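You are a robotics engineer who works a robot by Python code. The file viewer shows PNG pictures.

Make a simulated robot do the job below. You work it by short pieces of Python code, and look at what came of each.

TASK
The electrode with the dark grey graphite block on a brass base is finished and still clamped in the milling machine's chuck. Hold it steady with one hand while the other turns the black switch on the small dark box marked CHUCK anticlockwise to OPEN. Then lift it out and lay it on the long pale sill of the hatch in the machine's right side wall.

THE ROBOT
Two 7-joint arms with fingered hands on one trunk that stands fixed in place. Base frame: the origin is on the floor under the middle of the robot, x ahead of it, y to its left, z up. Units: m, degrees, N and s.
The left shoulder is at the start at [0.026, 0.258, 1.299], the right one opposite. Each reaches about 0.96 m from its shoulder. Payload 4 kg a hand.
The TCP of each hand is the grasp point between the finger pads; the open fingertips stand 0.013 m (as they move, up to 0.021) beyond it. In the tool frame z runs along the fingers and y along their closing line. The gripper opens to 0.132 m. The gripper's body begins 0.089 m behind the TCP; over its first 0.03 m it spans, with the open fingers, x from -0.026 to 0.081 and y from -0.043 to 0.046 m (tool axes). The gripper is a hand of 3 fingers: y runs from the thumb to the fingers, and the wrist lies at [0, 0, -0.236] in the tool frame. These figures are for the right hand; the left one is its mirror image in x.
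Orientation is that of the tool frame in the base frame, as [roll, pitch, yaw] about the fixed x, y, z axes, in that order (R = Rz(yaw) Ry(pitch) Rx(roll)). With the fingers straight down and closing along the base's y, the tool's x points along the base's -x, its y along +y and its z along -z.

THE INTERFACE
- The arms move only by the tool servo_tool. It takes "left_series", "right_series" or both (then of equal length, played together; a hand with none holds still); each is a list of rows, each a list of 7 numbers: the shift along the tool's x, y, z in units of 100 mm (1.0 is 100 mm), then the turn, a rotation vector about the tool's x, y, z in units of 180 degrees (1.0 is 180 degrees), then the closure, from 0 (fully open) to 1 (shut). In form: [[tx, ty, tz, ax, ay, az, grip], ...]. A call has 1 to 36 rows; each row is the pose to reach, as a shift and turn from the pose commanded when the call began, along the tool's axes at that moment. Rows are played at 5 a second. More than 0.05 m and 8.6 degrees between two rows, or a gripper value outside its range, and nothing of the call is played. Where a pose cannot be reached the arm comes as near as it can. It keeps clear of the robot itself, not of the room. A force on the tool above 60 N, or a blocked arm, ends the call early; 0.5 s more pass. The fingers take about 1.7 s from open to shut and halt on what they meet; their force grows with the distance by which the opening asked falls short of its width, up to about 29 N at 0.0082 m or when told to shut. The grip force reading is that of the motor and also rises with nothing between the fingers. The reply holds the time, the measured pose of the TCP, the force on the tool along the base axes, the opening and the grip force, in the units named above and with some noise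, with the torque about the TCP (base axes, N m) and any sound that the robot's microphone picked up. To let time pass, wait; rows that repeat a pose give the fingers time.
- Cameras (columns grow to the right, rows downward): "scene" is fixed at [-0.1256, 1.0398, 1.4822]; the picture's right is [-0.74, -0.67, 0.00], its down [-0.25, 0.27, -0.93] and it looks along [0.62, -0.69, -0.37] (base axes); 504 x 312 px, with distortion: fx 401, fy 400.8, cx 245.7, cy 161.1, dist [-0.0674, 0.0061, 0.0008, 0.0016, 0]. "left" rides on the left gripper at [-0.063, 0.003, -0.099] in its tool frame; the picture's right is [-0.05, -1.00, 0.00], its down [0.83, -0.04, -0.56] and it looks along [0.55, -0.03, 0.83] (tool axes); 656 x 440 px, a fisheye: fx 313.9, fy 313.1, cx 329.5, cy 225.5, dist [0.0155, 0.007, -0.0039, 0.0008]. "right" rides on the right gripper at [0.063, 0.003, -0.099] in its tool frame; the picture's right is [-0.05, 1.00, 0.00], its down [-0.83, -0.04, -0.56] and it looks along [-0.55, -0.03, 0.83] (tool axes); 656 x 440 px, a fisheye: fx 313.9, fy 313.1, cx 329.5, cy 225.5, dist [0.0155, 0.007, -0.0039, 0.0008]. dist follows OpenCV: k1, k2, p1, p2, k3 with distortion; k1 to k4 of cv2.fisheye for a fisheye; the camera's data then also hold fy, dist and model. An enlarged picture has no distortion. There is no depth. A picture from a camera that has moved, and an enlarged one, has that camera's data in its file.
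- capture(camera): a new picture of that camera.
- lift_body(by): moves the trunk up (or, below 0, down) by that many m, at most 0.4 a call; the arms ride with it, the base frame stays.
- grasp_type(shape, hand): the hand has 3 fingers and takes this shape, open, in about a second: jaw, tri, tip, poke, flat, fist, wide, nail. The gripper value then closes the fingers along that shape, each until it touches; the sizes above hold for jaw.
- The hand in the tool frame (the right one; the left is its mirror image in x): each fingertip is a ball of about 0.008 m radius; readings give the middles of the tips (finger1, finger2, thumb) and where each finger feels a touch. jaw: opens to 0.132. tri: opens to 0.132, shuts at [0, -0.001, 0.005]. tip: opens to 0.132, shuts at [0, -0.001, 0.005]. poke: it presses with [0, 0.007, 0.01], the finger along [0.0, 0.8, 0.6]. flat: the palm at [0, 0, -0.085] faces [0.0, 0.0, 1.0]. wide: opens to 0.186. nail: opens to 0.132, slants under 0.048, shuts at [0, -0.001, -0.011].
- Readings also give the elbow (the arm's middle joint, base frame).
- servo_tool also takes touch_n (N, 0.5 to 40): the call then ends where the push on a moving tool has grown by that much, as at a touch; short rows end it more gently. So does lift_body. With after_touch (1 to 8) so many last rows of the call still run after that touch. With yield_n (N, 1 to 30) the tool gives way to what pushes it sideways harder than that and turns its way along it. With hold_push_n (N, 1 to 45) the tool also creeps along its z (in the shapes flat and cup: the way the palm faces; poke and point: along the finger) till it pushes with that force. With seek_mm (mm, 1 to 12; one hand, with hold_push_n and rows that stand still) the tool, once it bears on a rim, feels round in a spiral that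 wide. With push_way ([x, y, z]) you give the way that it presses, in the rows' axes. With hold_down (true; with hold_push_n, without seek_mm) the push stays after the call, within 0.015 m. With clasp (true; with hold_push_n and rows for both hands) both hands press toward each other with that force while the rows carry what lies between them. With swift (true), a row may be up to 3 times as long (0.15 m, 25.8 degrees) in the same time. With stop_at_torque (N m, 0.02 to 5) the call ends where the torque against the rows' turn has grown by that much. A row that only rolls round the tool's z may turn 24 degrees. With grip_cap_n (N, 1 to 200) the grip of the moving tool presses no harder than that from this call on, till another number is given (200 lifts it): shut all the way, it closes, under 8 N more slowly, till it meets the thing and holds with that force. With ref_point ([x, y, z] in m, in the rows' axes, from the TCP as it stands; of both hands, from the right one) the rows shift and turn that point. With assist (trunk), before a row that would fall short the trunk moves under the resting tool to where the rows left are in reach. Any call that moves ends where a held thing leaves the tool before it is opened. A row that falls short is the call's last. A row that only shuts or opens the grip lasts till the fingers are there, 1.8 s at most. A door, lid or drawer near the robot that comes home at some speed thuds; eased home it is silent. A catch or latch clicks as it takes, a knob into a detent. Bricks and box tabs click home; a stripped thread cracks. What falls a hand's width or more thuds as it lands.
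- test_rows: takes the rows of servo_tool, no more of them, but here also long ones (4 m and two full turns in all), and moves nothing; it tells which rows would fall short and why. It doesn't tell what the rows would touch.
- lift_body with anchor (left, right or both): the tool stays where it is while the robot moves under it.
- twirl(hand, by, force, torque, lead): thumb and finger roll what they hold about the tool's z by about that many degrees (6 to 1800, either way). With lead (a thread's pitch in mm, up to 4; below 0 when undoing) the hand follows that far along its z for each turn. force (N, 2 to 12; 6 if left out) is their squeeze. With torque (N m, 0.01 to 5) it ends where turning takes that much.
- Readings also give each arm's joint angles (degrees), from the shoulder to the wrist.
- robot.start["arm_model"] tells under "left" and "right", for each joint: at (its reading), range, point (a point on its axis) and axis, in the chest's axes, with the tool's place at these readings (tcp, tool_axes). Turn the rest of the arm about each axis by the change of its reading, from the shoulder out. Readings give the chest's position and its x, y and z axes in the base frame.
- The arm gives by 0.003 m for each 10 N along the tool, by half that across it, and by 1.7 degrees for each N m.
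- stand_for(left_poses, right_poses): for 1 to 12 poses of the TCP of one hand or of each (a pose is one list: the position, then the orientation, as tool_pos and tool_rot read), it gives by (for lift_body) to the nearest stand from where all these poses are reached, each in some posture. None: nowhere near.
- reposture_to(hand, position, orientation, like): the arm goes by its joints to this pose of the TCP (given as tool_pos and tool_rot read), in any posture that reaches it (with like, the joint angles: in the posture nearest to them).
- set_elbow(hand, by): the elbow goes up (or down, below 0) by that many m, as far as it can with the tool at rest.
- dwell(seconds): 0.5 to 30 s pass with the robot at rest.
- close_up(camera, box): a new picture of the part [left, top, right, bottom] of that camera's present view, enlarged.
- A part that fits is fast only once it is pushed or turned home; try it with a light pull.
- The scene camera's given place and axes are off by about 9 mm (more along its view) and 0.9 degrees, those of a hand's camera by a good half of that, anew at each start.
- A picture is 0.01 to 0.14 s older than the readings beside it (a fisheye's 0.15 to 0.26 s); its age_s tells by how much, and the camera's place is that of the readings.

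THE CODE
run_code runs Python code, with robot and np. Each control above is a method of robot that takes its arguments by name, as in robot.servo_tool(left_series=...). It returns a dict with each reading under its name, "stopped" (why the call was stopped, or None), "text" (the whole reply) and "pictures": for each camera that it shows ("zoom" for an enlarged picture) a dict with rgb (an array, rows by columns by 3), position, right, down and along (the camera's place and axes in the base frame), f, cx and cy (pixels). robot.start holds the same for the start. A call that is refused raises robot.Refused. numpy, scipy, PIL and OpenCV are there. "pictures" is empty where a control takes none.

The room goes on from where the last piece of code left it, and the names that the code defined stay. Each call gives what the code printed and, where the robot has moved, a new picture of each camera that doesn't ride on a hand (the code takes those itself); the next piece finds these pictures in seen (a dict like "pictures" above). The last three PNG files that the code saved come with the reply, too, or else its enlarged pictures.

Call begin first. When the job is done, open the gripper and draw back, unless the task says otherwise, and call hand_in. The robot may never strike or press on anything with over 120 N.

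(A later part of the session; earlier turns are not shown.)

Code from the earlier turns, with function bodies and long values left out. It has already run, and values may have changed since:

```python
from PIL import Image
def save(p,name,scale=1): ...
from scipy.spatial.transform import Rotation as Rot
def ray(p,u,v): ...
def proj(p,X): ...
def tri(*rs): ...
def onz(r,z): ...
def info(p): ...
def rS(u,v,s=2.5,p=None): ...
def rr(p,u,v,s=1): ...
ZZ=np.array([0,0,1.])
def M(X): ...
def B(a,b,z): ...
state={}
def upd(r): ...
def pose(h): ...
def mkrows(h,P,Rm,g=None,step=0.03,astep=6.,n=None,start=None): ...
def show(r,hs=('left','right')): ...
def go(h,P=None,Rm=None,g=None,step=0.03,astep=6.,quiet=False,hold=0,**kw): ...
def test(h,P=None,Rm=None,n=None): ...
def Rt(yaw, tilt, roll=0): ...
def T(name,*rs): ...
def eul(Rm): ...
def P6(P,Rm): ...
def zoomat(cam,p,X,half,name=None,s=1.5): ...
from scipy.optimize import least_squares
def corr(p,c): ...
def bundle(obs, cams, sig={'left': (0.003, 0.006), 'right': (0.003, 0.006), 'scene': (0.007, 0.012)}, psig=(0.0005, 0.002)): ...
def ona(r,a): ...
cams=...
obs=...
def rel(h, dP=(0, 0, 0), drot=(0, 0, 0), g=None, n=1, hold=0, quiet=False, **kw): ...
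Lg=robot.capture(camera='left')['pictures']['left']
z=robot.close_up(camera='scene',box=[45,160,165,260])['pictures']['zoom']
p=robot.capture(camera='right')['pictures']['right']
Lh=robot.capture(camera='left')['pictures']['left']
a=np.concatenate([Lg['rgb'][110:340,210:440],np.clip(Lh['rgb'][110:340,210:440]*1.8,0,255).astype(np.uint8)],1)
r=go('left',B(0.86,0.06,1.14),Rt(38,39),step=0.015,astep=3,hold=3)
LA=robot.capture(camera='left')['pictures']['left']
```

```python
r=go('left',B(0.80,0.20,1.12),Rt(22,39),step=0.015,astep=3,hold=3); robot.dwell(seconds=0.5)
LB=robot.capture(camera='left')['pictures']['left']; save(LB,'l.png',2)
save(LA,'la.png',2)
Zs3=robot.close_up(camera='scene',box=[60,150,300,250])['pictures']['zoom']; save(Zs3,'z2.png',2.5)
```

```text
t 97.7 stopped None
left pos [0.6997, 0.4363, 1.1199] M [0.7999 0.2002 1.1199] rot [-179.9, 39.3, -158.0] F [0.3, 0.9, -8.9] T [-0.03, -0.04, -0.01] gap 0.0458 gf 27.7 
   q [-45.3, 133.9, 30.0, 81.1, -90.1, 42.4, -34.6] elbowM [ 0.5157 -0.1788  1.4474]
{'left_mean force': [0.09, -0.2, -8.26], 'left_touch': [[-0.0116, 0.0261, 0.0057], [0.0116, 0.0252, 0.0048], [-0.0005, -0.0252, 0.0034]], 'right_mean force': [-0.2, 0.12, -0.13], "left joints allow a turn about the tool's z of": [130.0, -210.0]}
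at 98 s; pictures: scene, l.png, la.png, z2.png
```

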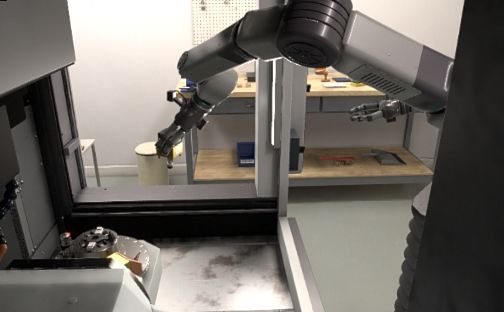

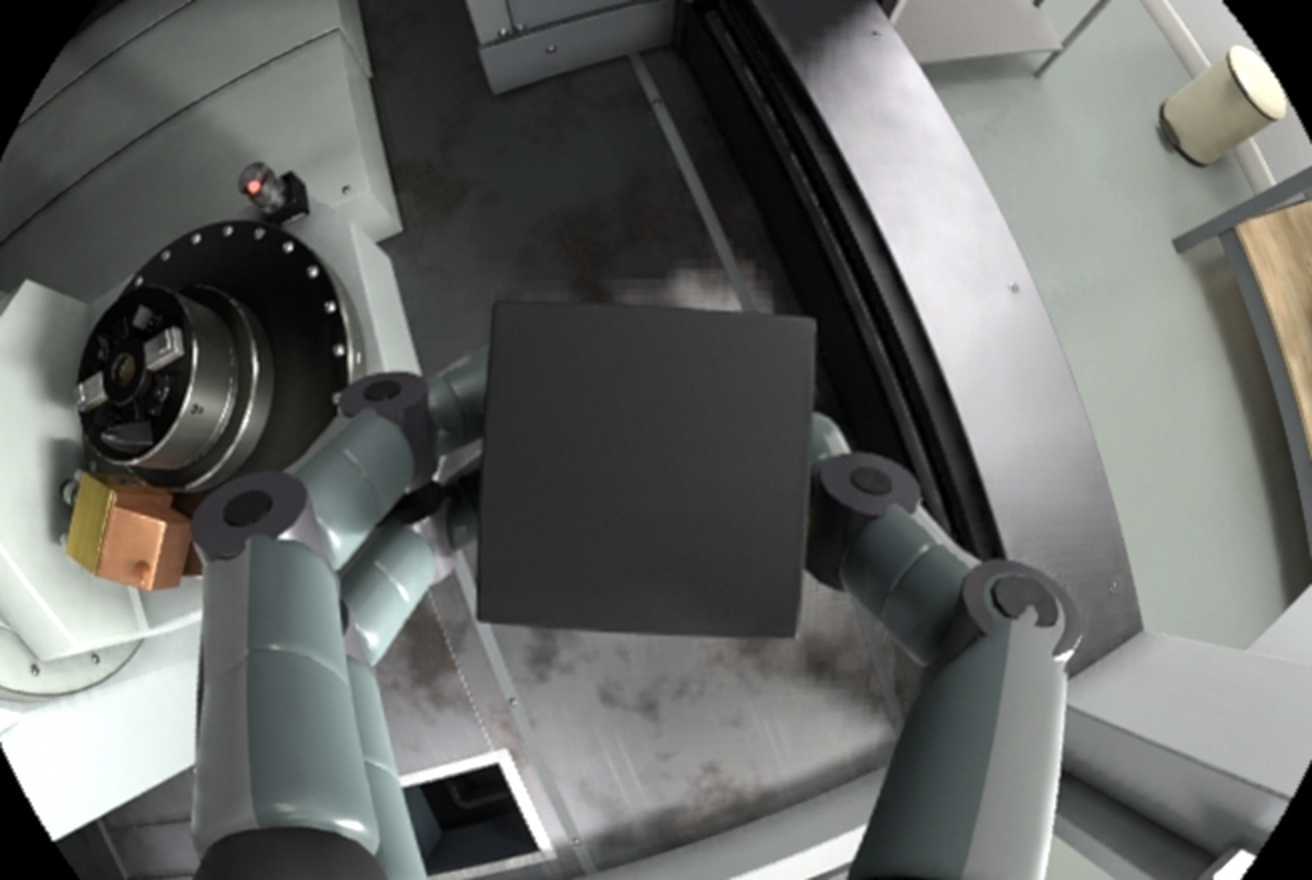

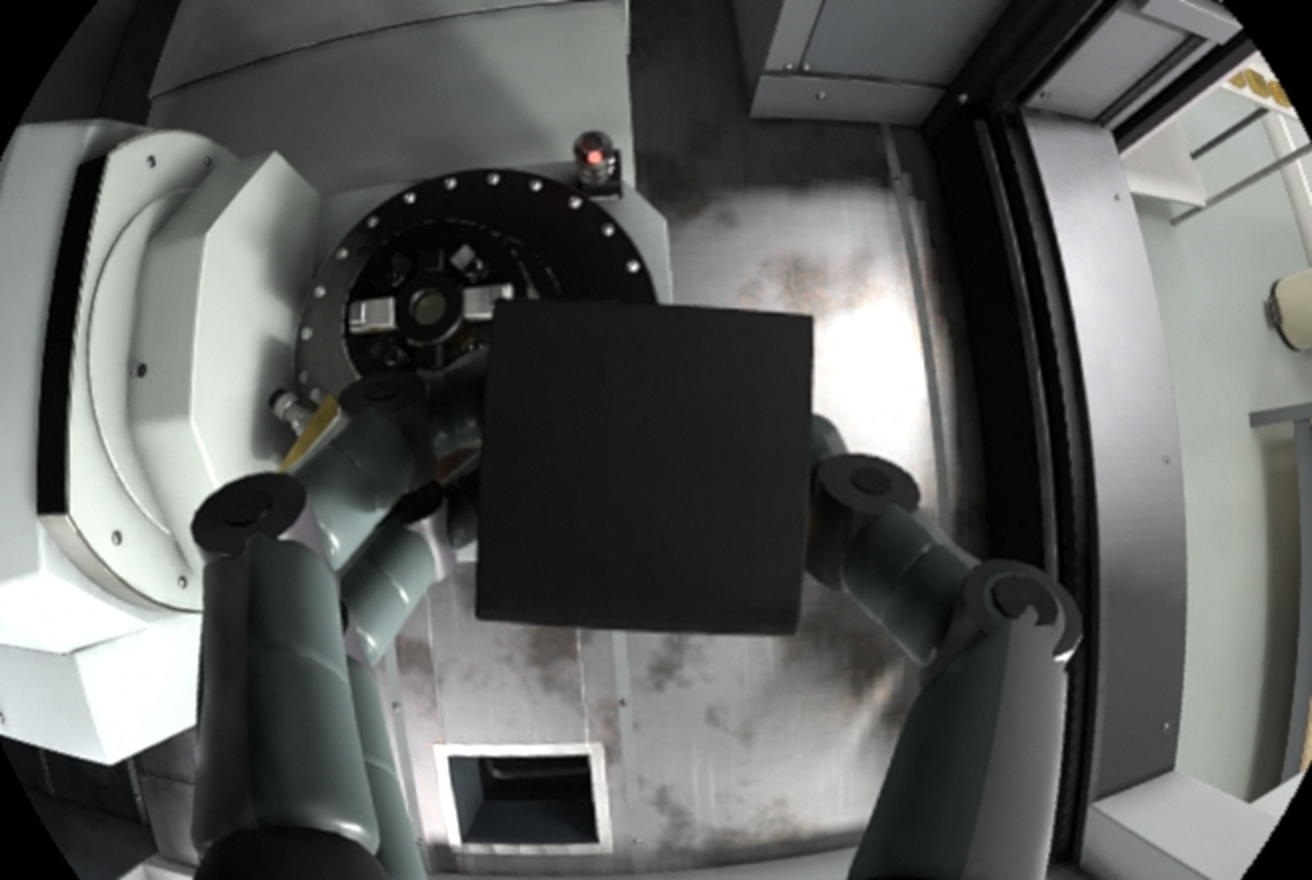

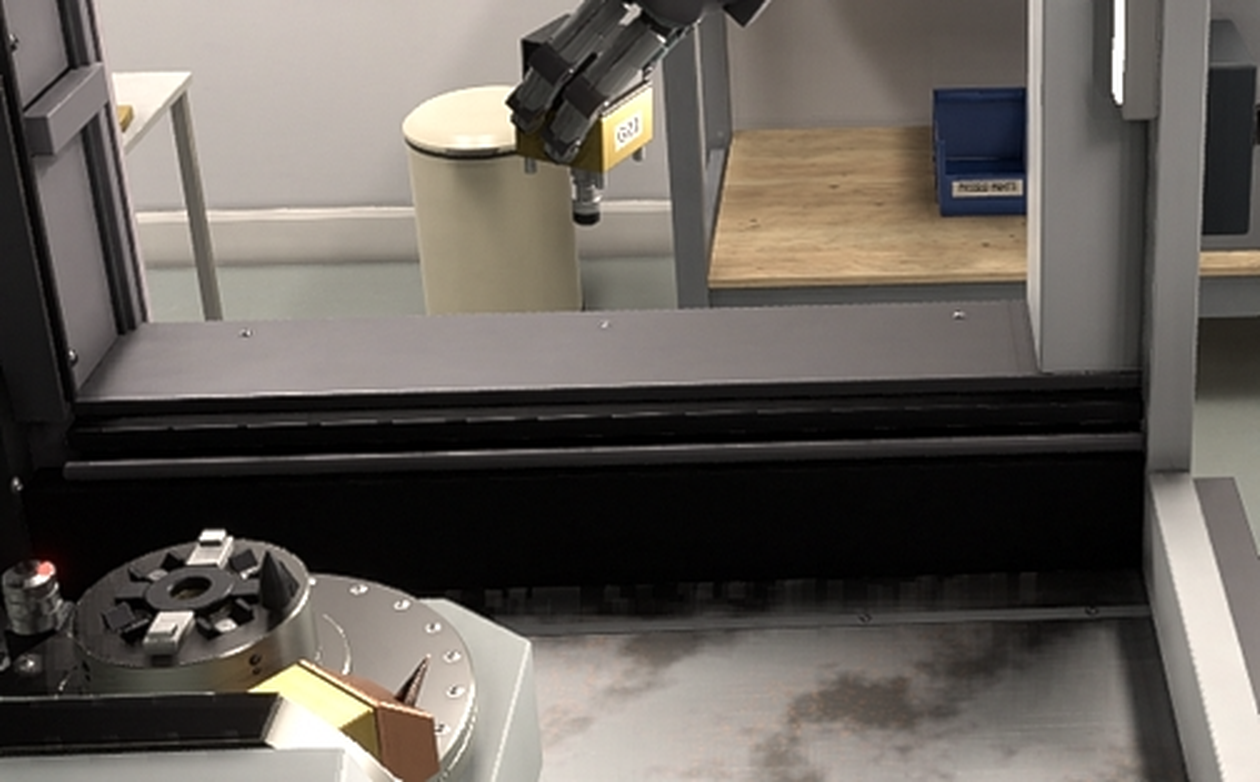

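```python
cams.update({'LA':(LA,'left'),'LB':(LB,'left'),'s4':(Zs3,'scene')})
obs['screw_far']=[('w',511,555,1.5),('s4',246,333,2.5),('LA',1116,198,2),('LB',876,34,2)]
obs['screw_mid']=[('w',542,672,1.5),('s4',604,325,2.5),('LA',1166,460,2),('LB',1014,288,2),('L2',864,458,1.5)]
obs['screw_near']=[('w',581,819,1.5),('s4',958,316,2.5),('LA',1166,726,2),('LB',1114,586,2)]
obs['sill_no']=[('w',604,849,1.5),('s4',1027,300,2.5),('LA',1175,769,2),('LB',1143,630,2)]
obs['sill_ni']=[('s4',1041,372,2.5),('LA',1093,803,2)]
obs['sill_fi']=[('w',459,524,1.5),('s4',79,400,2.5),('LA',1020,110,2)]
obs['led']+= [('LA',595,157,2),('LB',254,187,2)]
obs.pop('sill_fo',None)
CL,XL=bundle(obs,cams)
zs=np.mean([XL[k][2] for k in('screw_far','screw_mid','screw_near')])-0.001
q=corr(LB,CL['left'])
for px in [(800,85),(880,240),(950,410),(1000,540),(940,95),(1040,300),(1110,480)]: print(px,M(onz(rr(q,*px,2),zs)))
```

```text
rms 0.46945421312610824 max 2.328272200420969
left [ 0.0022 -0.0052 -0.0037 -0.0012 -0.0008 -0.0053]
scene [-0.0032 -0.0038  0.0023 -0.0131 -0.0024  0.0014]
tFL M [ 0.9325 -0.0553  1.0552] sd [0.0012 0.0012 0.0013]
tFR M [ 0.9315 -0.0122  1.0556] sd [0.0012 0.0012 0.0013]
tBL M [ 0.9761 -0.0547  1.0548] sd [0.0012 0.0013 0.0013]
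tBR M [ 0.9753 -0.0111  1.0548] sd [0.0013 0.0013 0.0013]
gbFL M [ 0.9324 -0.0552  1.0262] sd [0.0012 0.0012 0.0013]
gbFR M [ 0.9317 -0.0119  1.0259] sd [0.0012 0.0012 0.0013]
brFL M [ 0.9291 -0.0589  1.0219] sd [0.0012 0.0012 0.0013]
brFR M [ 0.9282 -0.0087  1.0223] sd [0.0012 0.0012 0.0013]
bbFL M [ 0.9293 -0.0589  0.9926] sd [0.0012 0.0013 0.0014]
bbFR M [ 0.9286 -0.0086  0.9926] sd [0.0012 0.0012 0.0014]
lblTL M [ 0.9285 -0.0469  1.0135] sd [0.0012 0.0012 0.0014]
lblBR M [ 0.928  -0.0207  1.0004] sd [0.0012 0.0012 0.0014]
cone M [ 0.9169 -0.0379  1.0084] sd [0.0012 0.0012 0.0013]
led M [1.049  0.0486 0.9494] sd [0.0016 0.0014 0.0017]
jawRtop M [0.9488 0.005  0.992 ] sd [0.0013 0.0013 0.0015]
screw_far M [1.0951 0.5295 0.8366] sd [0.0065 0.0025 0.0053]
screw_mid M [0.8435 0.5224 0.8375] sd [0.0044 0.0033 0.0048]
screw_near M [0.5941 0.5163 0.8379] sd [0.003  0.0044 0.0046]
sill_fi M [1.1823 0.4426 0.8324] sd [0.0073 0.0026 0.0056]
sill_no M [0.5448 0.5337 0.841 ] sd [0.003  0.0047 0.0046]
sill_ni M [0.5435 0.4293 0.8373] sd [0.0033 0.0052 0.0048]
(800, 85) [1.0565 0.4316 0.8363]
(880, 240) [0.911  0.4276 0.8363]
(950, 410) [0.7776 0.423  0.8363]
(1000, 540) [0.6763 0.4252 0.8363]
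(940, 95) [1.0205 0.5521 0.8363]
(1040, 300) [0.8276 0.5425 0.8363]
(1110, 480) [0.6742 0.5442 0.8363]
at 98 s; pictures: none, as the robot has not moved
```

```python
r=upd(robot.lift_body(by=-0.10)); show(r); print(r['chest position'],r['chest axes'],r['trunk travel left (down, up)'])
```

```text
t 100.0 stopped None
left pos [0.6984, 0.4372, 1.0225] M [0.7996 0.1987 1.0225] rot [-179.8, 39.2, -158.0] F [0.8, 0.2, -8.2] T [0.02, -0.03, -0.02] gap 0.0458 gf 28.1 
   q [-28.9, 139.2, 14.8, 88.4, -83.3, 35.5, -32.2] elbowM [ 0.506  -0.1559  1.3835]
right pos [0.4971, -0.2025, 1.0007] M [0.1996 0.4983 1.0007] rot [179.2, -75.1, 35.9] F [1.5, 0.0, -0.4] T [-0.02, -0.04, 0.0] gap 0.0324 gf 0.0 
   q [-20.8, 61.9, 13.2, 133.4, -111.4, 18.9, -99.5] elbowM [-0.3941  0.4009  1.0468]
{'left_touch': [[-0.0109, 0.0263, 0.0051], [0.0122, 0.0255, 0.0043], [0.0, -0.025, 0.0043]]}
[0.0225, 0.0013, 1.1995] [[0.9894, -0.0001, -0.145], [0.0, 1.0, -0.0005], [0.145, 0.0005, 0.9894]] [-0.227, 0.235]
at 100 s; pictures: scene
```

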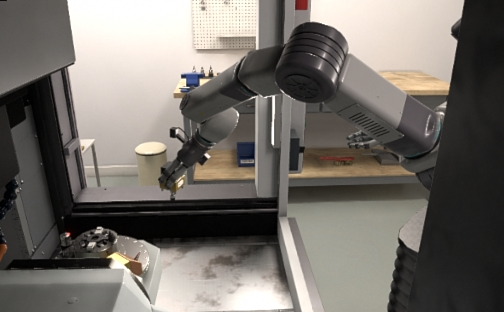

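```python
test('right',[0.46,-0.56,0.92],Rt(-15,55,-180))
go('right',[0.46,-0.56,0.92],Rt(-15,55,-180),hold=1)
r=upd(robot.set_elbow(hand='left',by=-0.06)); show(r,('left',))
```

```text
every row is in reach
right fingertips at the last pose, as now bent (base frame): [[0.463, -0.585, 0.925], [0.449, -0.582, 0.906], [0.468, -0.536, 0.916]]
t 103.8 stopped None
right pos [0.4598, -0.5605, 0.9172] M [-0.0838  0.7201  0.9172] rot [-179.5, -55.0, -15.7] F [-1.0, -0.2, 0.0] T [-0.01, -0.04, -0.04] gap 0.0325 gf 0.0 
   q [-36.7, 39.6, 49.2, 123.0, -130.0, 46.8, -80.4] elbowM [-0.4258  0.2705  1.0037]
{'left_touch': [[-0.0117, 0.0264, 0.0052], [0.0118, 0.0272, 0.0054], [-0.0004, -0.0244, 0.0036]], "right joints allow a turn about the tool's z of": [200.0, -120.0]}
t 105.0 stopped None
left pos [0.7007, 0.438, 1.0195] M [0.8018 0.1998 1.0195] rot [180.0, 39.0, -158.0] F [-0.1, -0.6, -7.9] T [-0.05, -0.04, 0.0] gap 0.0457 gf 27.9 
   q [-37.7, 127.2, 33.8, 88.0, -97.2, 47.7, -32.1] elbowM [ 0.5335 -0.1935  1.3278]
{'left_touch': [[-0.012, 0.0257, 0.005], [0.0125, 0.0256, 0.006], [0.0002, -0.0253, 0.0037]]}
at 105 s; pictures: scene
```

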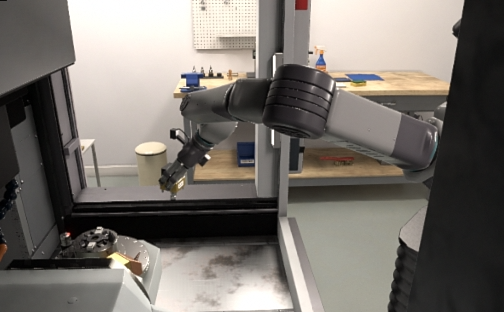

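```python
test('left',B(0.80,0.22,1.02),Rt(22,46,-90))
r=go('left',B(0.80,0.22,1.02),Rt(22,46,-90),astep=4,hold=2)
p=robot.capture(camera='left')['pictures']['left']; save(p,'l.png',1.5)
test('left',B(0.80,0.24,1.02),Rt(20,53.5,-180))
```

```text
every row is in reach
left fingertips at the last pose, as now bent (base frame): [[0.692, 0.426, 0.995], [0.701, 0.403, 0.995], [0.736, 0.43, 1.04]]
t 110.0 stopped None
left pos [0.7129, 0.4211, 1.0213] M [0.7981 0.2203 1.0213] rot [-133.8, 0.0, -68.4] F [0.3, -0.8, -7.8] T [0.01, -0.05, 0.01] gap 0.0454 gf 28.0 
   q [-42.2, 126.1, 40.4, 91.6, -111.8, 48.5, 68.9] elbowM [ 0.5391 -0.191   1.3198]
{'left_mean force': [-0.23, -0.18, -8.12], 'left_touch': [[-0.0115, 0.0262, 0.0054], [0.012, 0.026, 0.0044], [-0.0001, -0.0259, 0.0047]], 'right_mean force': [0.14, 0.01, 0.05], "left joints allow a turn about the tool's z of": [240.0, -110.0]}
every row is in reach
left fingertips at the last pose, as now bent (base frame): [[0.737, 0.379, 1.007], [0.75, 0.384, 1.026], [0.722, 0.438, 1.017]]
at 110 s; pictures: scene, l.png
```

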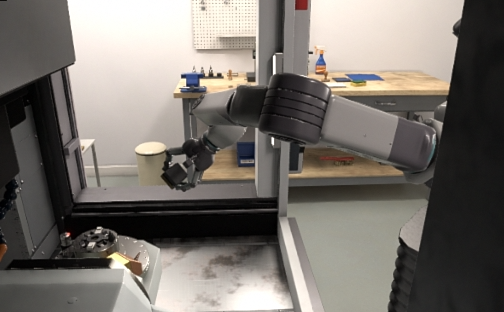

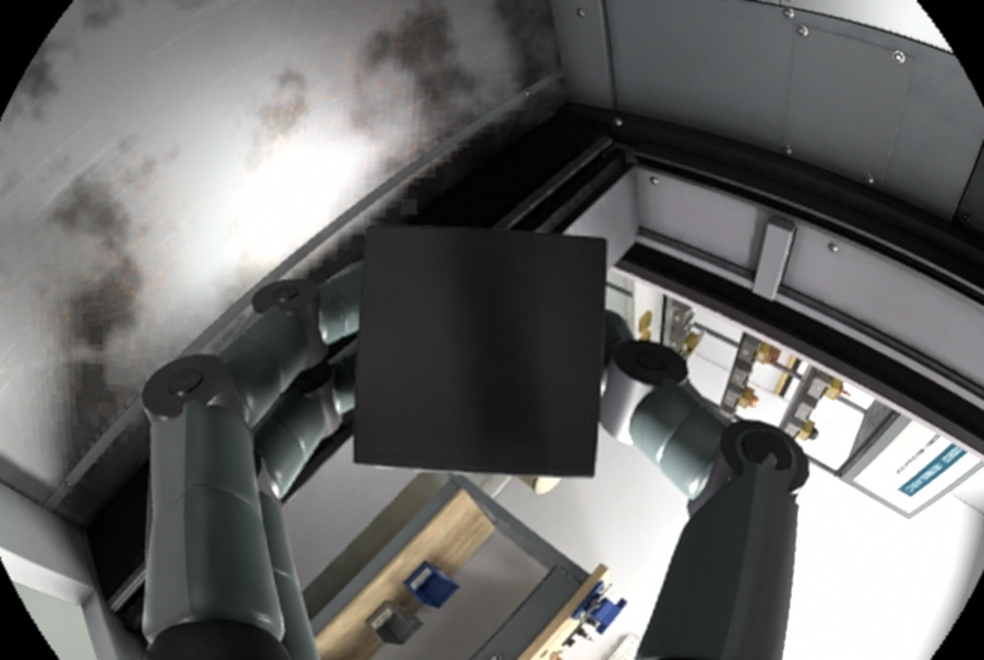

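```python
AM=robot.start['arm_model']['left']
def fk(q,cp,cR):
    Rm=np.eye(3); t=np.zeros(3); pts=[]
    for i in range(7):
        p=np.array(AM['point'][i]); ax=np.array(AM['axis'][i]); ax=ax/np.linalg.norm(ax)
        pts.append(Rm@p+t)
        Ri=Rot.from_rotvec(ax*np.radians(q[i]-AM['at'][i])).as_matrix()
        t=Rm@(p-Ri@p)+t; Rm=Rm@Ri
    P=Rm@np.array(AM['tcp'])+t; Rr=Rm@np.array(AM['tool_axes']).T
    return cp+cR@P,cR@Rr,[cp+cR@x for x in pts]
def chest(): return np.array(state['chest position']),np.array(state['chest axes']).T
cp,cR=chest(); P,Rr,pts=fk(state['left_joint angles'],cp,cR); print(P,eul(Rr),pts[3],state['left_tool_pos'],state['left_tool_rot'],state['left_elbow'])
if np.linalg.norm(P-state['left_tool_pos'])>0.02:
    cR=cR.T; P,Rr,pts=fk(state['left_joint angles'],cp,cR); print('T',P,eul(Rr))
lo,hi=np.array(AM['range']).T
def ik(P,Rm,cp,cR,q0,ez=None):
    def f(q):
        p,Rr,pts=fk(q,cp,cR); r=list((p-P)*100)+list(Rot.from_matrix(Rm.T@Rr).as_rotvec()*30)
        r+=list((q-q0)*0.0005)
        if ez is not None: r.append((pts[3][2]-ez)*10)
        return r
    s=least_squares(f,np.clip(q0,lo+1,hi-1),bounds=(lo,hi)); p,Rr,pts=fk(s.x,cp,cR)
    return s.x,np.linalg.norm(p-P),np.degrees(np.linalg.norm(Rot.from_matrix(Rm.T@Rr).as_rotvec())),pts
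print(robot.start['chest position'],state['chest position'])
q0=np.array([-42,126,40,91,-112,48,160.])
for dz,cx,pit in ((0.2,0.06,14),(0.3,0.10,20)):
  cp2=np.array([cx,0.001,1.3-dz]); cR2=Rot.from_euler('y',pit,degrees=True).as_matrix()
  for a,yaw in ((0.76,0),(0.76,15),(0.76,30),(0.82,15)):
    for e in (0.0,0.08):
        q,ep,er,pts=ik(B(a,0.484,0.862),Rt(yaw,53.5,180),cp2,cR2,q0,1.3-dz+e)
        print(dz,a,yaw,e,np.round(q),round(ep,3),round(er,1),'elbow',M(pts[3]),'wrist',M(pts[5]))
```

```text
[0.7081 0.419  1.0255] [-133.5881658126447, -0.037840259185188296, -68.35828264389575] [0.2377 0.5187 1.3181] [0.7129, 0.4211, 1.0213] [-133.8, 0.0, -68.4] [0.2371, 0.5205, 1.3198]
[-0.0081, 0.0019, 1.3009] [0.0203, 0.0007, 1.2015]
0.2 0.76 0 0.0 [ -66.  147.   66.   69. -121.   36.  151.] 0.006 0.5 elbow [ 0.5734 -0.0074  1.1332] wrist [0.6282 0.3401 1.0039]
0.2 0.76 0 0.08 [ -66.  147.   66.   69. -121.   36.  151.] 0.006 0.5 elbow [ 0.5734 -0.0074  1.1332] wrist [0.6282 0.3401 1.004 ]
0.2 0.76 15 0.0 [ -66.  147.   69.   74. -130.   50.  167.] 0.03 3.3 elbow [ 0.5731 -0.0069  1.1348] wrist [0.6012 0.346  1.0106]
0.2 0.76 15 0.08 [ -66.  147.   69.   74. -130.   50.  167.] 0.03 3.3 elbow [ 0.5731 -0.0069  1.1348] wrist [0.6012 0.346  1.0106]
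0.2 0.76 30 0.0 [ -66.  147.   72.   74. -129.   60.  172.] 0.056 7.8 elbow [ 0.5727 -0.0066  1.1364] wrist [0.5949 0.3526 1.0302]
0.2 0.76 30 0.08 [ -66.  147.   72.   74. -129.   60.  172.] 0.057 7.8 elbow [ 0.5727 -0.0066  1.1364] wrist [0.5949 0.3526 1.0302]
0.2 0.82 15 0.0 [ -66.  147.   66.   65. -125.   42.  160.] 0.038 3.7 elbow [ 0.5733 -0.0073  1.1335] wrist [0.6549 0.3377 1.0114]
0.2 0.82 15 0.08 [ -66.  147.   66.   65. -125.   42.  160.] 0.038 3.7 elbow [ 0.5733 -0.0073  1.1335] wrist [0.6548 0.3377 1.0115]
0.3 0.76 0 0.0 [ -66.  138.   92.   81. -126.   55.  140.] 0.0 0.0 elbow [ 0.6138 -0.0274  1.0101] wrist [0.6281 0.3473 1.0025]
0.3 0.76 0 0.08 [ -49.  142.   66.   80. -115.   45.  148.] 0.0 0.0 elbow [ 0.6002 -0.018   1.08  ] wrist [0.6281 0.3473 1.0026]
0.3 0.76 15 0.0 [ -66.  145.   93.   78. -135.   69.  155.] 0.0 0.0 elbow [0.6052 0.0108 1.0123] wrist [0.5972 0.3861 1.0025]
0.3 0.76 15 0.08 [ -53.  147.   74.   77. -125.   61.  162.] 0.0 0.0 elbow [0.5946 0.0165 1.0681] wrist [0.5972 0.3857 1.0026]
0.3 0.76 30 0.0 [ -66.  147.   93.   78. -139.   79.  167.] 0.02 2.9 elbow [0.601  0.0245 1.0129] wrist [0.581  0.3996 1.0015]
0.3 0.76 30 0.08 [ -66.  147.   93.   78. -139.   79.  167.] 0.02 2.9 elbow [0.601  0.0245 1.0129] wrist [0.581  0.3996 1.0015]
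0.3 0.82 15 0.0 [ -66.  145.   92.   68. -132.   62.  148.] 0.0 0.0 elbow [0.6041 0.0146 1.012 ] wrist [0.6572 0.3861 1.0025]
0.3 0.82 15 0.08 [ -56.  147.   75.   67. -122.   55.  153.] 0.001 0.1 elbow [0.5968 0.019  1.0551] wrist [0.6571 0.3851 1.0026]
at 110 s; pictures: none, as the robot has not moved
```

```python
r=go('left',B(0.81,0.24,1.0),Rt(8,50,-125),astep=4,step=0.015,hold=1)
r=upd(robot.lift_body(by=-0.10,anchor='left')); show(r); print(r['chest position'],r['chest axes'],r['trunk travel left (down, up)'])
p=robot.capture(camera='right')['pictures']['right']; save(p,'r.png',1.5)
```

```text
t 112.0 stopped None
left pos [0.7368, 0.4156, 0.9999] M [0.8108 0.2413 0.9999] rot [-135.9, -26.0, -57.5] F [0.0, -0.8, -8.7] T [-0.03, 0.0, -0.05] gap 0.0454 gf 28.0 
   q [-48.1, 121.4, 44.6, 89.2, -112.6, 36.1, 89.5] elbowM [ 0.5507 -0.2079  1.2845]
{'left_touch': [[-0.0127, 0.0263, 0.0041], [0.0127, 0.0263, 0.0044], [0.0, -0.0247, 0.0044]], "left joints allow a turn about the tool's z of": [280.0, -90.0]}
t 114.2 stopped None
left pos [0.7347, 0.4153, 0.9997] M [0.8091 0.24   0.9997] rot [-135.5, -26.2, -57.5] F [0.1, 0.0, -9.0] T [0.01, -0.03, 0.01] gap 0.0457 gf 28.6 
   q [-28.6, 111.5, 51.0, 97.9, -106.7, 51.0, 78.7] elbowM [ 0.5577 -0.2357  1.1712]
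right pos [0.4597, -0.5592, 0.819] M [-0.0829  0.7191  0.819 ] rot [-179.8, -54.8, -15.6] F [0.1, -0.6, -0.9] T [0.02, -0.02, 0.05] gap 0.0325 gf 0.1 
   q [-36.0, 33.3, 57.1, 128.5, -123.6, 46.7, -85.7] elbowM [-0.4095  0.2537  0.9006]
{'left_touch': [[-0.0117, 0.0258, 0.0045], [0.0124, 0.0258, 0.0051], [0.0009, -0.0253, 0.0042]]}
[0.0683, 0.0018, 1.0881] [[0.9589, -0.0001, -0.2837], [0.0, 1.0, -0.0006], [0.2837, 0.0006, 0.9589]] [-0.127, 0.335]
at 114 s; pictures: scene, r.png
```

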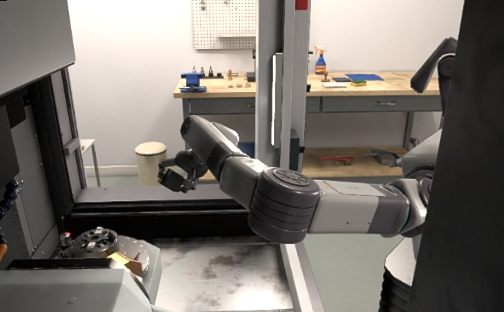

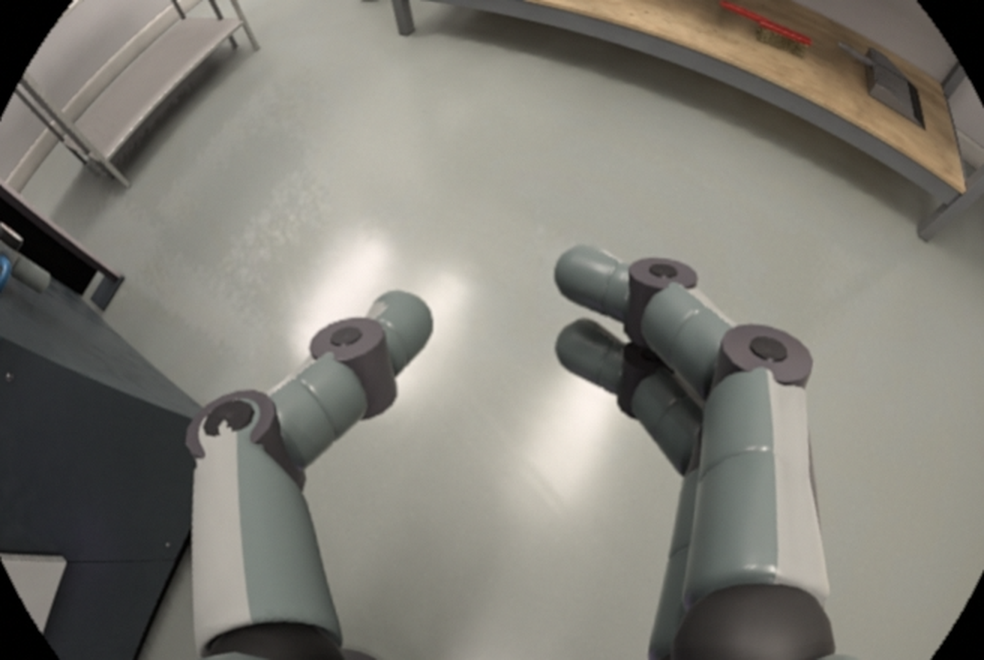

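```python
RP=Rt(0,53.5,-180)
r=go('left',B(0.81,0.26,0.98),RP,astep=4,step=0.015,hold=2)
test('left',B(0.80,0.484,0.93),RP); test('left',B(0.80,0.484,0.855),RP)
cp,cR=chest()
for dz,dx,dp in ((0,0,0),(0.05,0.022,4),(0.08,0.036,6.5)):
  for a,yaw in ((0.78,0),(0.80,0),(0.80,-8)):
    q,ep,er,pts=ik(B(a,0.484,0.862),Rt(yaw,53.5,180),cp+[dx,0,-dz],Rot.from_euler('y',dp,degrees=True).as_matrix()@cR,np.array(state['left_joint angles']))
    print(dz,a,yaw,np.round(q),round(ep,3),round(er,1),'elbow',M(pts[3]),'wrist',M(pts[5]))
p=robot.capture(camera='left')['pictures']['left']; save(p,'l.png',1.5)
```

```text
t 117.3 stopped None
left pos [0.7518, 0.4036, 0.9797] M [0.8126 0.2604 0.9797] rot [179.5, -53.2, 0.1] F [0.8, -0.2, -8.5] T [-0.01, -0.01, -0.01] gap 0.0454 gf 27.6 
   q [-35.2, 109.7, 54.0, 96.6, -105.0, 41.3, 124.8] elbowM [ 0.5659 -0.2356  1.1498]
{'left_mean force': [0.5, 0.17, -8.26], 'left_touch': [[-0.0113, 0.0257, 0.0048], [0.0117, 0.0271, 0.0047], [0.0, -0.0257, 0.004]], 'right_mean force': [0.23, 0.15, -0.09], "left joints allow a turn about the tool's z of": [300.0, -50.0]}
every row is in reach
left fingertips at the last pose, as now bent (base frame): [[0.9, 0.208, 0.917], [0.914, 0.208, 0.936], [0.906, 0.27, 0.927]]
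every row is in reach
left fingertips at the last pose, as now bent (base frame): [[0.901, 0.209, 0.842], [0.915, 0.209, 0.861], [0.907, 0.271, 0.852]]
0 0.78 0 [ -63.  147.   66.   67. -118.   36.  147.] 0.0 0.0 elbow [ 0.5794 -0.0017  1.1204] wrist [0.6481 0.3473 1.0026]
0 0.8 0 [ -65.  147.   69.   62. -115.   35.  141.] 0.0 0.0 elbow [ 0.5801 -0.0004  1.1105] wrist [0.6681 0.3473 1.0026]
0 0.8 -8 [-63. 146.  61.  61. -98.  25. 124.] 0.0 0.0 elbow [ 0.5817 -0.0086  1.1195] wrist [0.6884 0.3302 1.0026]
0.05 0.78 0 [ -50.  145.   61.   74. -113.   38.  147.] 0.0 0.0 elbow [ 0.592  -0.0071  1.1098] wrist [0.6481 0.3473 1.0026]
0.05 0.8 0 [ -51.  145.   61.   70. -110.   36.  143.] 0.0 0.0 elbow [ 0.5924 -0.0045  1.1056] wrist [0.6681 0.3473 1.0026]
0.05 0.8 -8 [ -53.  142.   61.   69. -100.   30.  126.] 0.0 0.0 elbow [ 0.5986 -0.0208  1.0956] wrist [0.6884 0.3302 1.0026]
0.08 0.78 0 [ -44.  143.   62.   77. -112.   41.  146.] 0.0 0.0 elbow [ 0.601  -0.0131  1.0925] wrist [0.6481 0.3473 1.0026]
0.08 0.8 0 [ -45.  143.   61.   73. -109.   39.  142.] 0.0 0.0 elbow [ 0.6018 -0.0109  1.0885] wrist [0.6681 0.3473 1.0026]
0.08 0.8 -8 [ -47.  140.   62.   73. -100.   33.  126.] 0.0 0.0 elbow [ 0.6076 -0.0271  1.078 ] wrist [0.6884 0.3302 1.0026]
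at 117 s; pictures: scene, l.png
```

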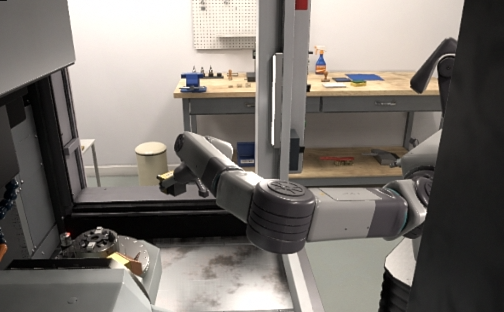

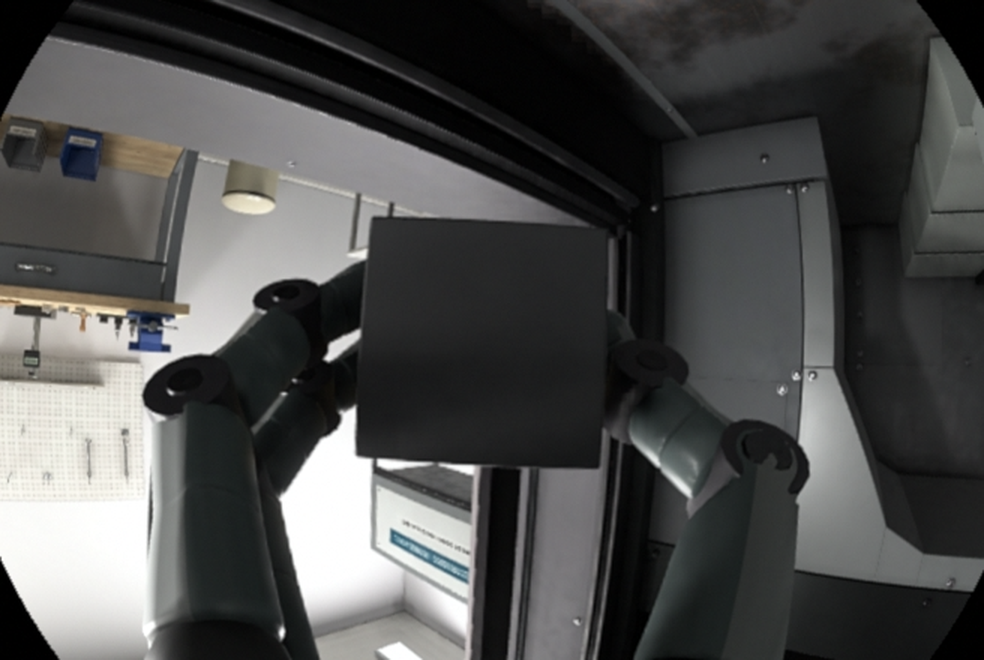

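```python
r=upd(robot.lift_body(by=-0.05,anchor='left')); show(r,('left',)); print(r['chest position'])
RP=Rt(-4,52.2,-180)
test('left',B(0.80,0.484,0.94),RP)
r=go('left',B(0.805,0.38,0.96),RP,astep=3,step=0.012,hold=1)
r=go('left',B(0.80,0.48,0.93),RP,astep=3,step=0.008,hold=3,touch_n=6)
LC=robot.capture(camera='left')['pictures']['left']; save(LC,'l.png',2)
z=robot.close_up(camera='scene',box=[100,120,300,245])['pictures']['zoom']; save(z,'z2.png',2.5)
```

```text
t 118.8 stopped None
left pos [0.7485, 0.4017, 0.981] M [0.8089 0.2594 0.981 ] rot [179.7, -53.2, -0.1] F [1.1, 0.6, -8.4] T [0.01, 0.0, -0.02] gap 0.0454 gf 28.0 
   q [-25.6, 105.8, 59.2, 99.8, -101.6, 50.4, 120.5] elbowM [ 0.5711 -0.2388  1.0849]
{'left_touch': [[-0.0117, 0.0263, 0.0055], [0.0108, 0.0255, 0.0047], [0.0007, -0.0249, 0.0036]]}
[0.096, 0.0007, 1.0296]
every row is in reach
left fingertips at the last pose, as now bent (base frame): [[0.901, 0.21, 0.925], [0.916, 0.209, 0.944], [0.912, 0.272, 0.936]]
t 122.2 stopped None
left pos [0.8353, 0.3171, 0.9566] M [0.8084 0.3806 0.9566] rot [-179.7, -52.2, -3.9] F [0.6, 0.1, -8.1] T [-0.02, -0.02, 0.01] gap 0.0454 gf 28.1 
   q [-32.7, 125.8, 58.4, 85.9, -96.7, 42.8, 124.1] elbowM [ 0.5936 -0.1295  1.1262]
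{'left_touch': [[-0.0118, 0.0261, 0.0045], [0.0116, 0.0264, 0.0045], [0.0007, -0.0254, 0.0039]], "left joints allow a turn about the tool's z of": [290.0, -50.0]}
t 127.1 stopped None
left pos [0.9016, 0.2409, 0.9312] M [0.7996 0.4812 0.9312] rot [179.9, -52.4, -3.9] F [0.4, -0.1, -9.4] T [0.01, -0.03, 0.02] gap 0.0454 gf 27.8 
   q [-43.4, 141.5, 62.1, 71.2, -96.9, 39.4, 127.8] elbowM [ 0.5926 -0.0305  1.128 ]
{'left_mean force': [0.13, -0.04, -8.13], 'left_touch': [[-0.0121, 0.0263, 0.0055], [0.0114, 0.0258, 0.0049], [0.0002, -0.0255, 0.004]], 'right_mean force': [-0.23, -0.26, 0.06], "left joints allow a turn about the tool's z of": [300.0, -40.0]}
at 127 s; pictures: scene, l.png, z2.png
```

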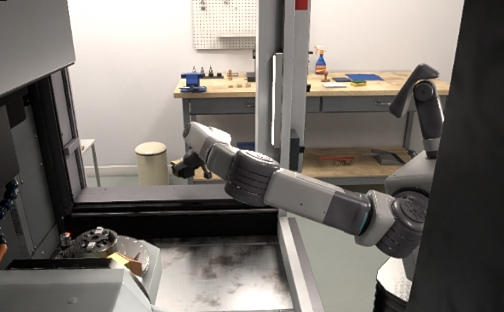

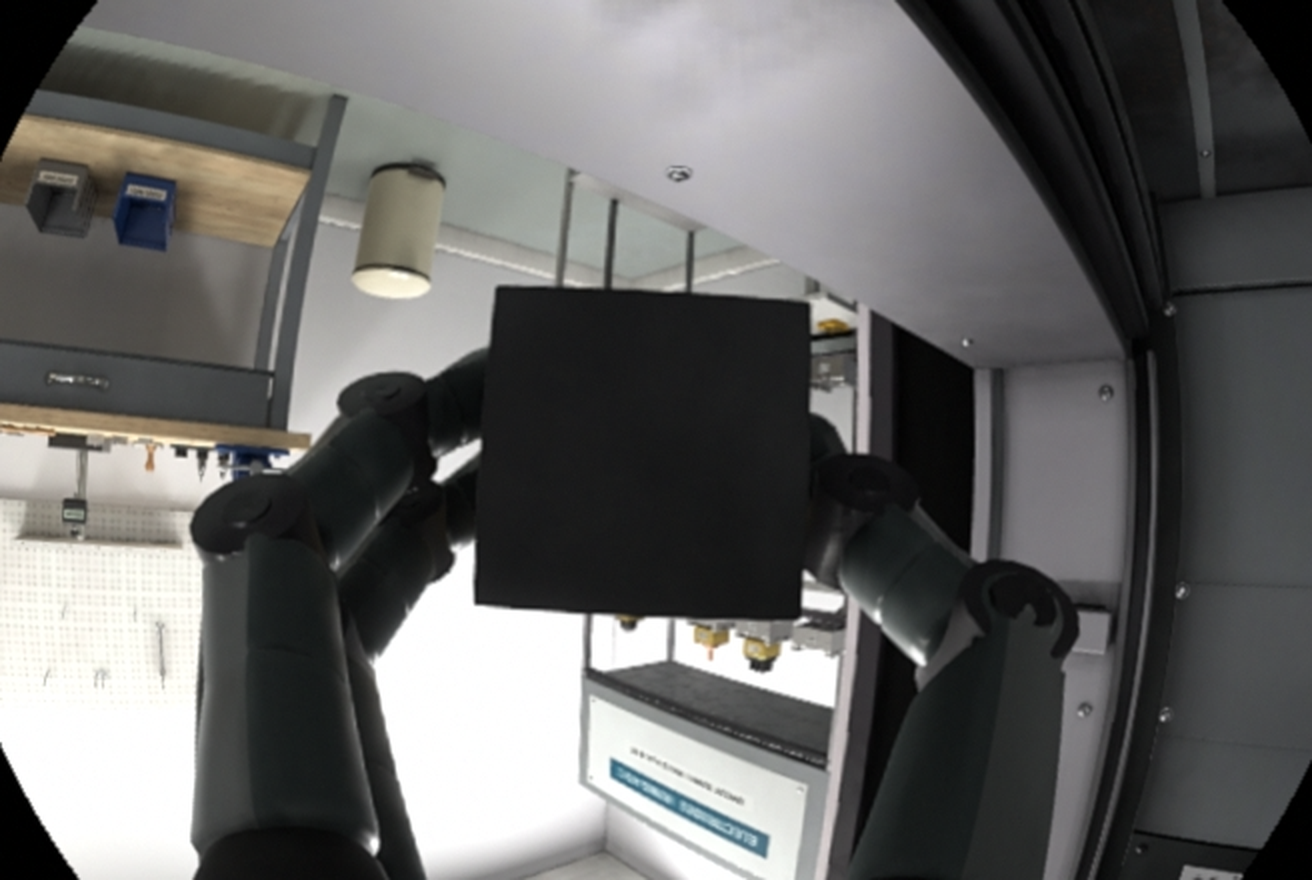

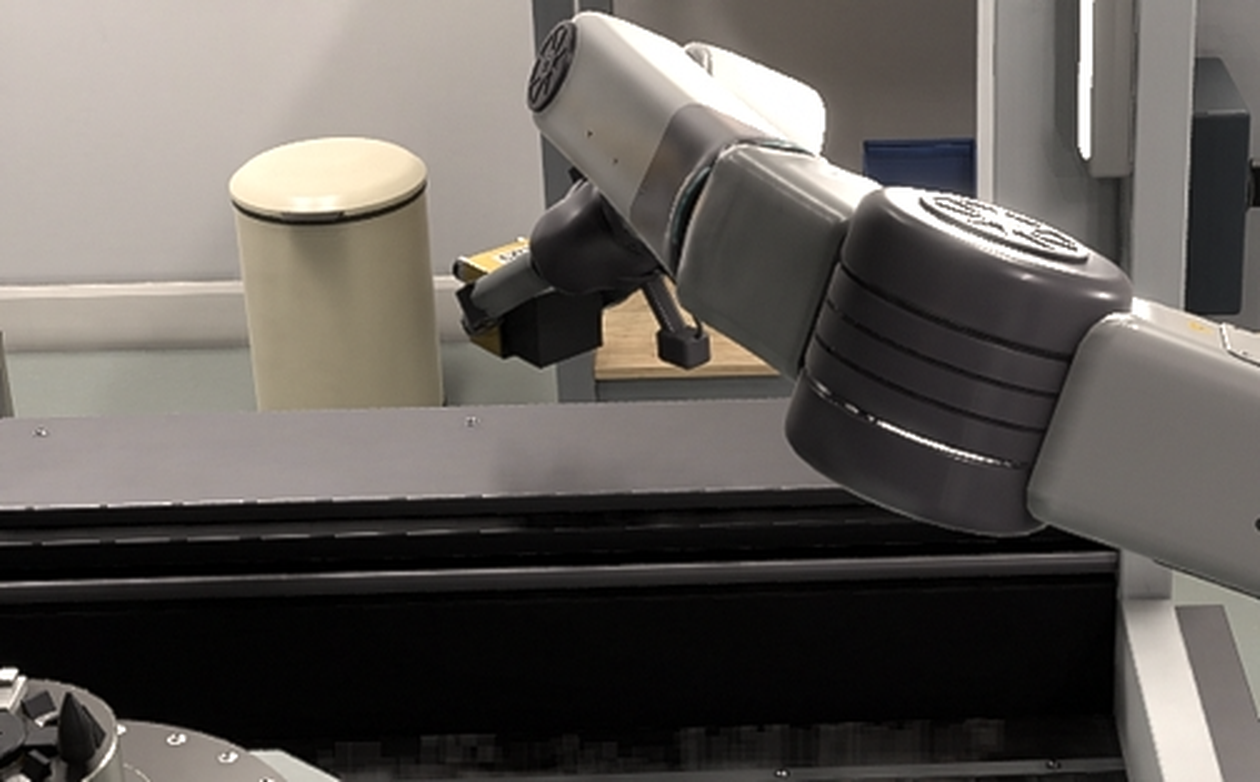

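```python
cams['LC']=(LC,'left')
obs['screw_mid']+=[('LC',679,174,2)]; obs['screw_far']+=[('LC',967,342,2)]
import io,contextlib
with contextlib.redirect_stdout(io.StringIO()): CL,XL=bundle(obs,cams)
for k in('screw_far','screw_mid','screw_near','tFL'): print(k,M(XL[k]))
zs=XL['screw_mid'][2]-0.001
q=corr(LC,CL['left'])
for px in [(900,5),(1000,140),(1080,265),(200,57),(400,110),(600,178),(800,272)]: print(px,M(onz(rr(q,*px,2),zs)))
# the electrode's top face in the base frame, by PnP
def pnp(p,pix,s):
    h=0.02175; obj=np.array([[-h,-h,0],[h,-h,0],[h,h,0],[-h,h,0]])
    rays=np.array([rr(p,u,v,s)[1] for u,v in pix]); o=np.array(p['position'])
    sol=least_squares(lambda d:[np.linalg.norm(d[i]*rays[i]-d[j]*rays[j])-np.linalg.norm(obj[i]-obj[j]) for i in range(4) for j in range(i)],[0.09]*4)
    return o+sol.x[:,None]*rays
C4=pnp(q,[(497,286),(810,303),(799,619),(475,604)],2); print(np.array([M(c) for c in C4]))
P,Rm=pose('left'); print('top centre to contact',M(C4.mean(0)-(P+0.005*Rm[:,2])))
```

```text
screw_far [1.0948 0.5288 0.835 ]
screw_mid [0.8435 0.5231 0.8351]
screw_near [0.5938 0.5159 0.8365]
tFL [ 0.9327 -0.0554  1.0549]
(900, 5) [0.82   0.4309 0.8341]
(1000, 140) [0.8826 0.4329 0.8341]
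(1080, 265) [0.9919 0.4339 0.8341]
(200, 57) [0.7006 0.5466 0.8341]
(400, 110) [0.7592 0.5463 0.8341]
(600, 178) [0.8281 0.5445 0.8341]
(800, 272) [0.941  0.5477 0.8341]
[[0.7593 0.4658 0.9081]
 [0.7928 0.438  0.9081]
 [0.7928 0.438  0.9516]
 [0.7592 0.4655 0.9516]]
top centre to contact [-0.0261 -0.0324  0.0017]
at 127 s; pictures: none, as the robot has not moved
```

```python
r=rel('left',B(0,0.003,-0.058),n=12,hold=2,touch_n=5)
z=robot.close_up(camera='scene',box=[150,150,240,220])['pictures']['zoom']; save(z,'z1.png',2)
if r['stopped'] is None:
    r=rel('left',[0,0,-0.02],n=25,touch_n=4)
r=upd(robot.dwell(seconds=1)); show(r,('left',))
z=robot.close_up(camera='scene',box=[150,150,240,220])['pictures']['zoom']; save(z,'z2.png',2)
LD=robot.capture(camera='left')['pictures']['left']; save(LD,'l.png',2)
```

```text
t 130.1 stopped None
left pos [0.9037, 0.2396, 0.8733] M [0.8001 0.4836 0.8733] rot [179.9, -52.4, -3.9] F [0.3, -0.2, -8.3] T [0.01, -0.02, 0.02] gap 0.0454 gf 28.1 
   q [-47.2, 142.3, 60.3, 71.5, -101.9, 35.1, 133.1] elbowM [ 0.598  -0.0235  1.1083]
{'left_mean force': [-0.26, -0.1, -8.23], 'left_touch': [[-0.0114, 0.0265, 0.005], [0.0106, 0.026, 0.0053], [0.0004, -0.0252, 0.004]], 'right_mean force': [-0.17, -0.24, 0.44], "left joints allow a turn about the tool's z of": [300.0, -40.0]}
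t 134.5 stopped stopped in row 20 (left hand): the force on the tool changed by as much as was asked; the commanded pose now lies on the row's line, as far along as the tool got
left pos [0.9031, 0.2383, 0.8616] M [0.7988 0.4841 0.8616] rot [179.9, -52.3, -4.0] F [0.6, -0.4, -5.2] T [0.03, 0.0, 0.02] gap 0.0454 gf 27.5 
   q [-47.7, 142.6, 59.4, 71.6, -102.9, 34.1, 134.5] elbowM [ 0.5974 -0.0221  1.1077]
{'left_touch': [[-0.0122, 0.0265, 0.0045], [0.012, 0.0262, 0.0055], [0.001, -0.0248, 0.0043]], "left joints allow a turn about the tool's z of": [300.0, -40.0], 'stopped in row 20 (left hand)': "the force on the tool changed by as much as was asked; the commanded pose now lies on the row's line, as far along as the tool got"}
t 135.5 stopped None
left pos [0.9023, 0.2391, 0.8625] M [0.7988 0.483  0.8625] rot [179.8, -52.4, -4.0] F [-1.0, -1.3, -7.3] T [0.02, -0.03, 0.01] gap 0.0454 gf 28.0 
   q [-47.7, 142.6, 59.4, 71.6, -103.0, 34.1, 134.6] elbowM [ 0.5974 -0.0221  1.1077]
{'left_mean force': [-0.07, -0.61, -6.22], 'left_touch': [[-0.0117, 0.0263, 0.0048], [0.0112, 0.0259, 0.0054], [-0.0001, -0.0252, 0.0044]], 'right_mean force': [0.03, 0.1, -0.02]}
at 136 s; pictures: scene, z1.png, z2.png, l.png
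```

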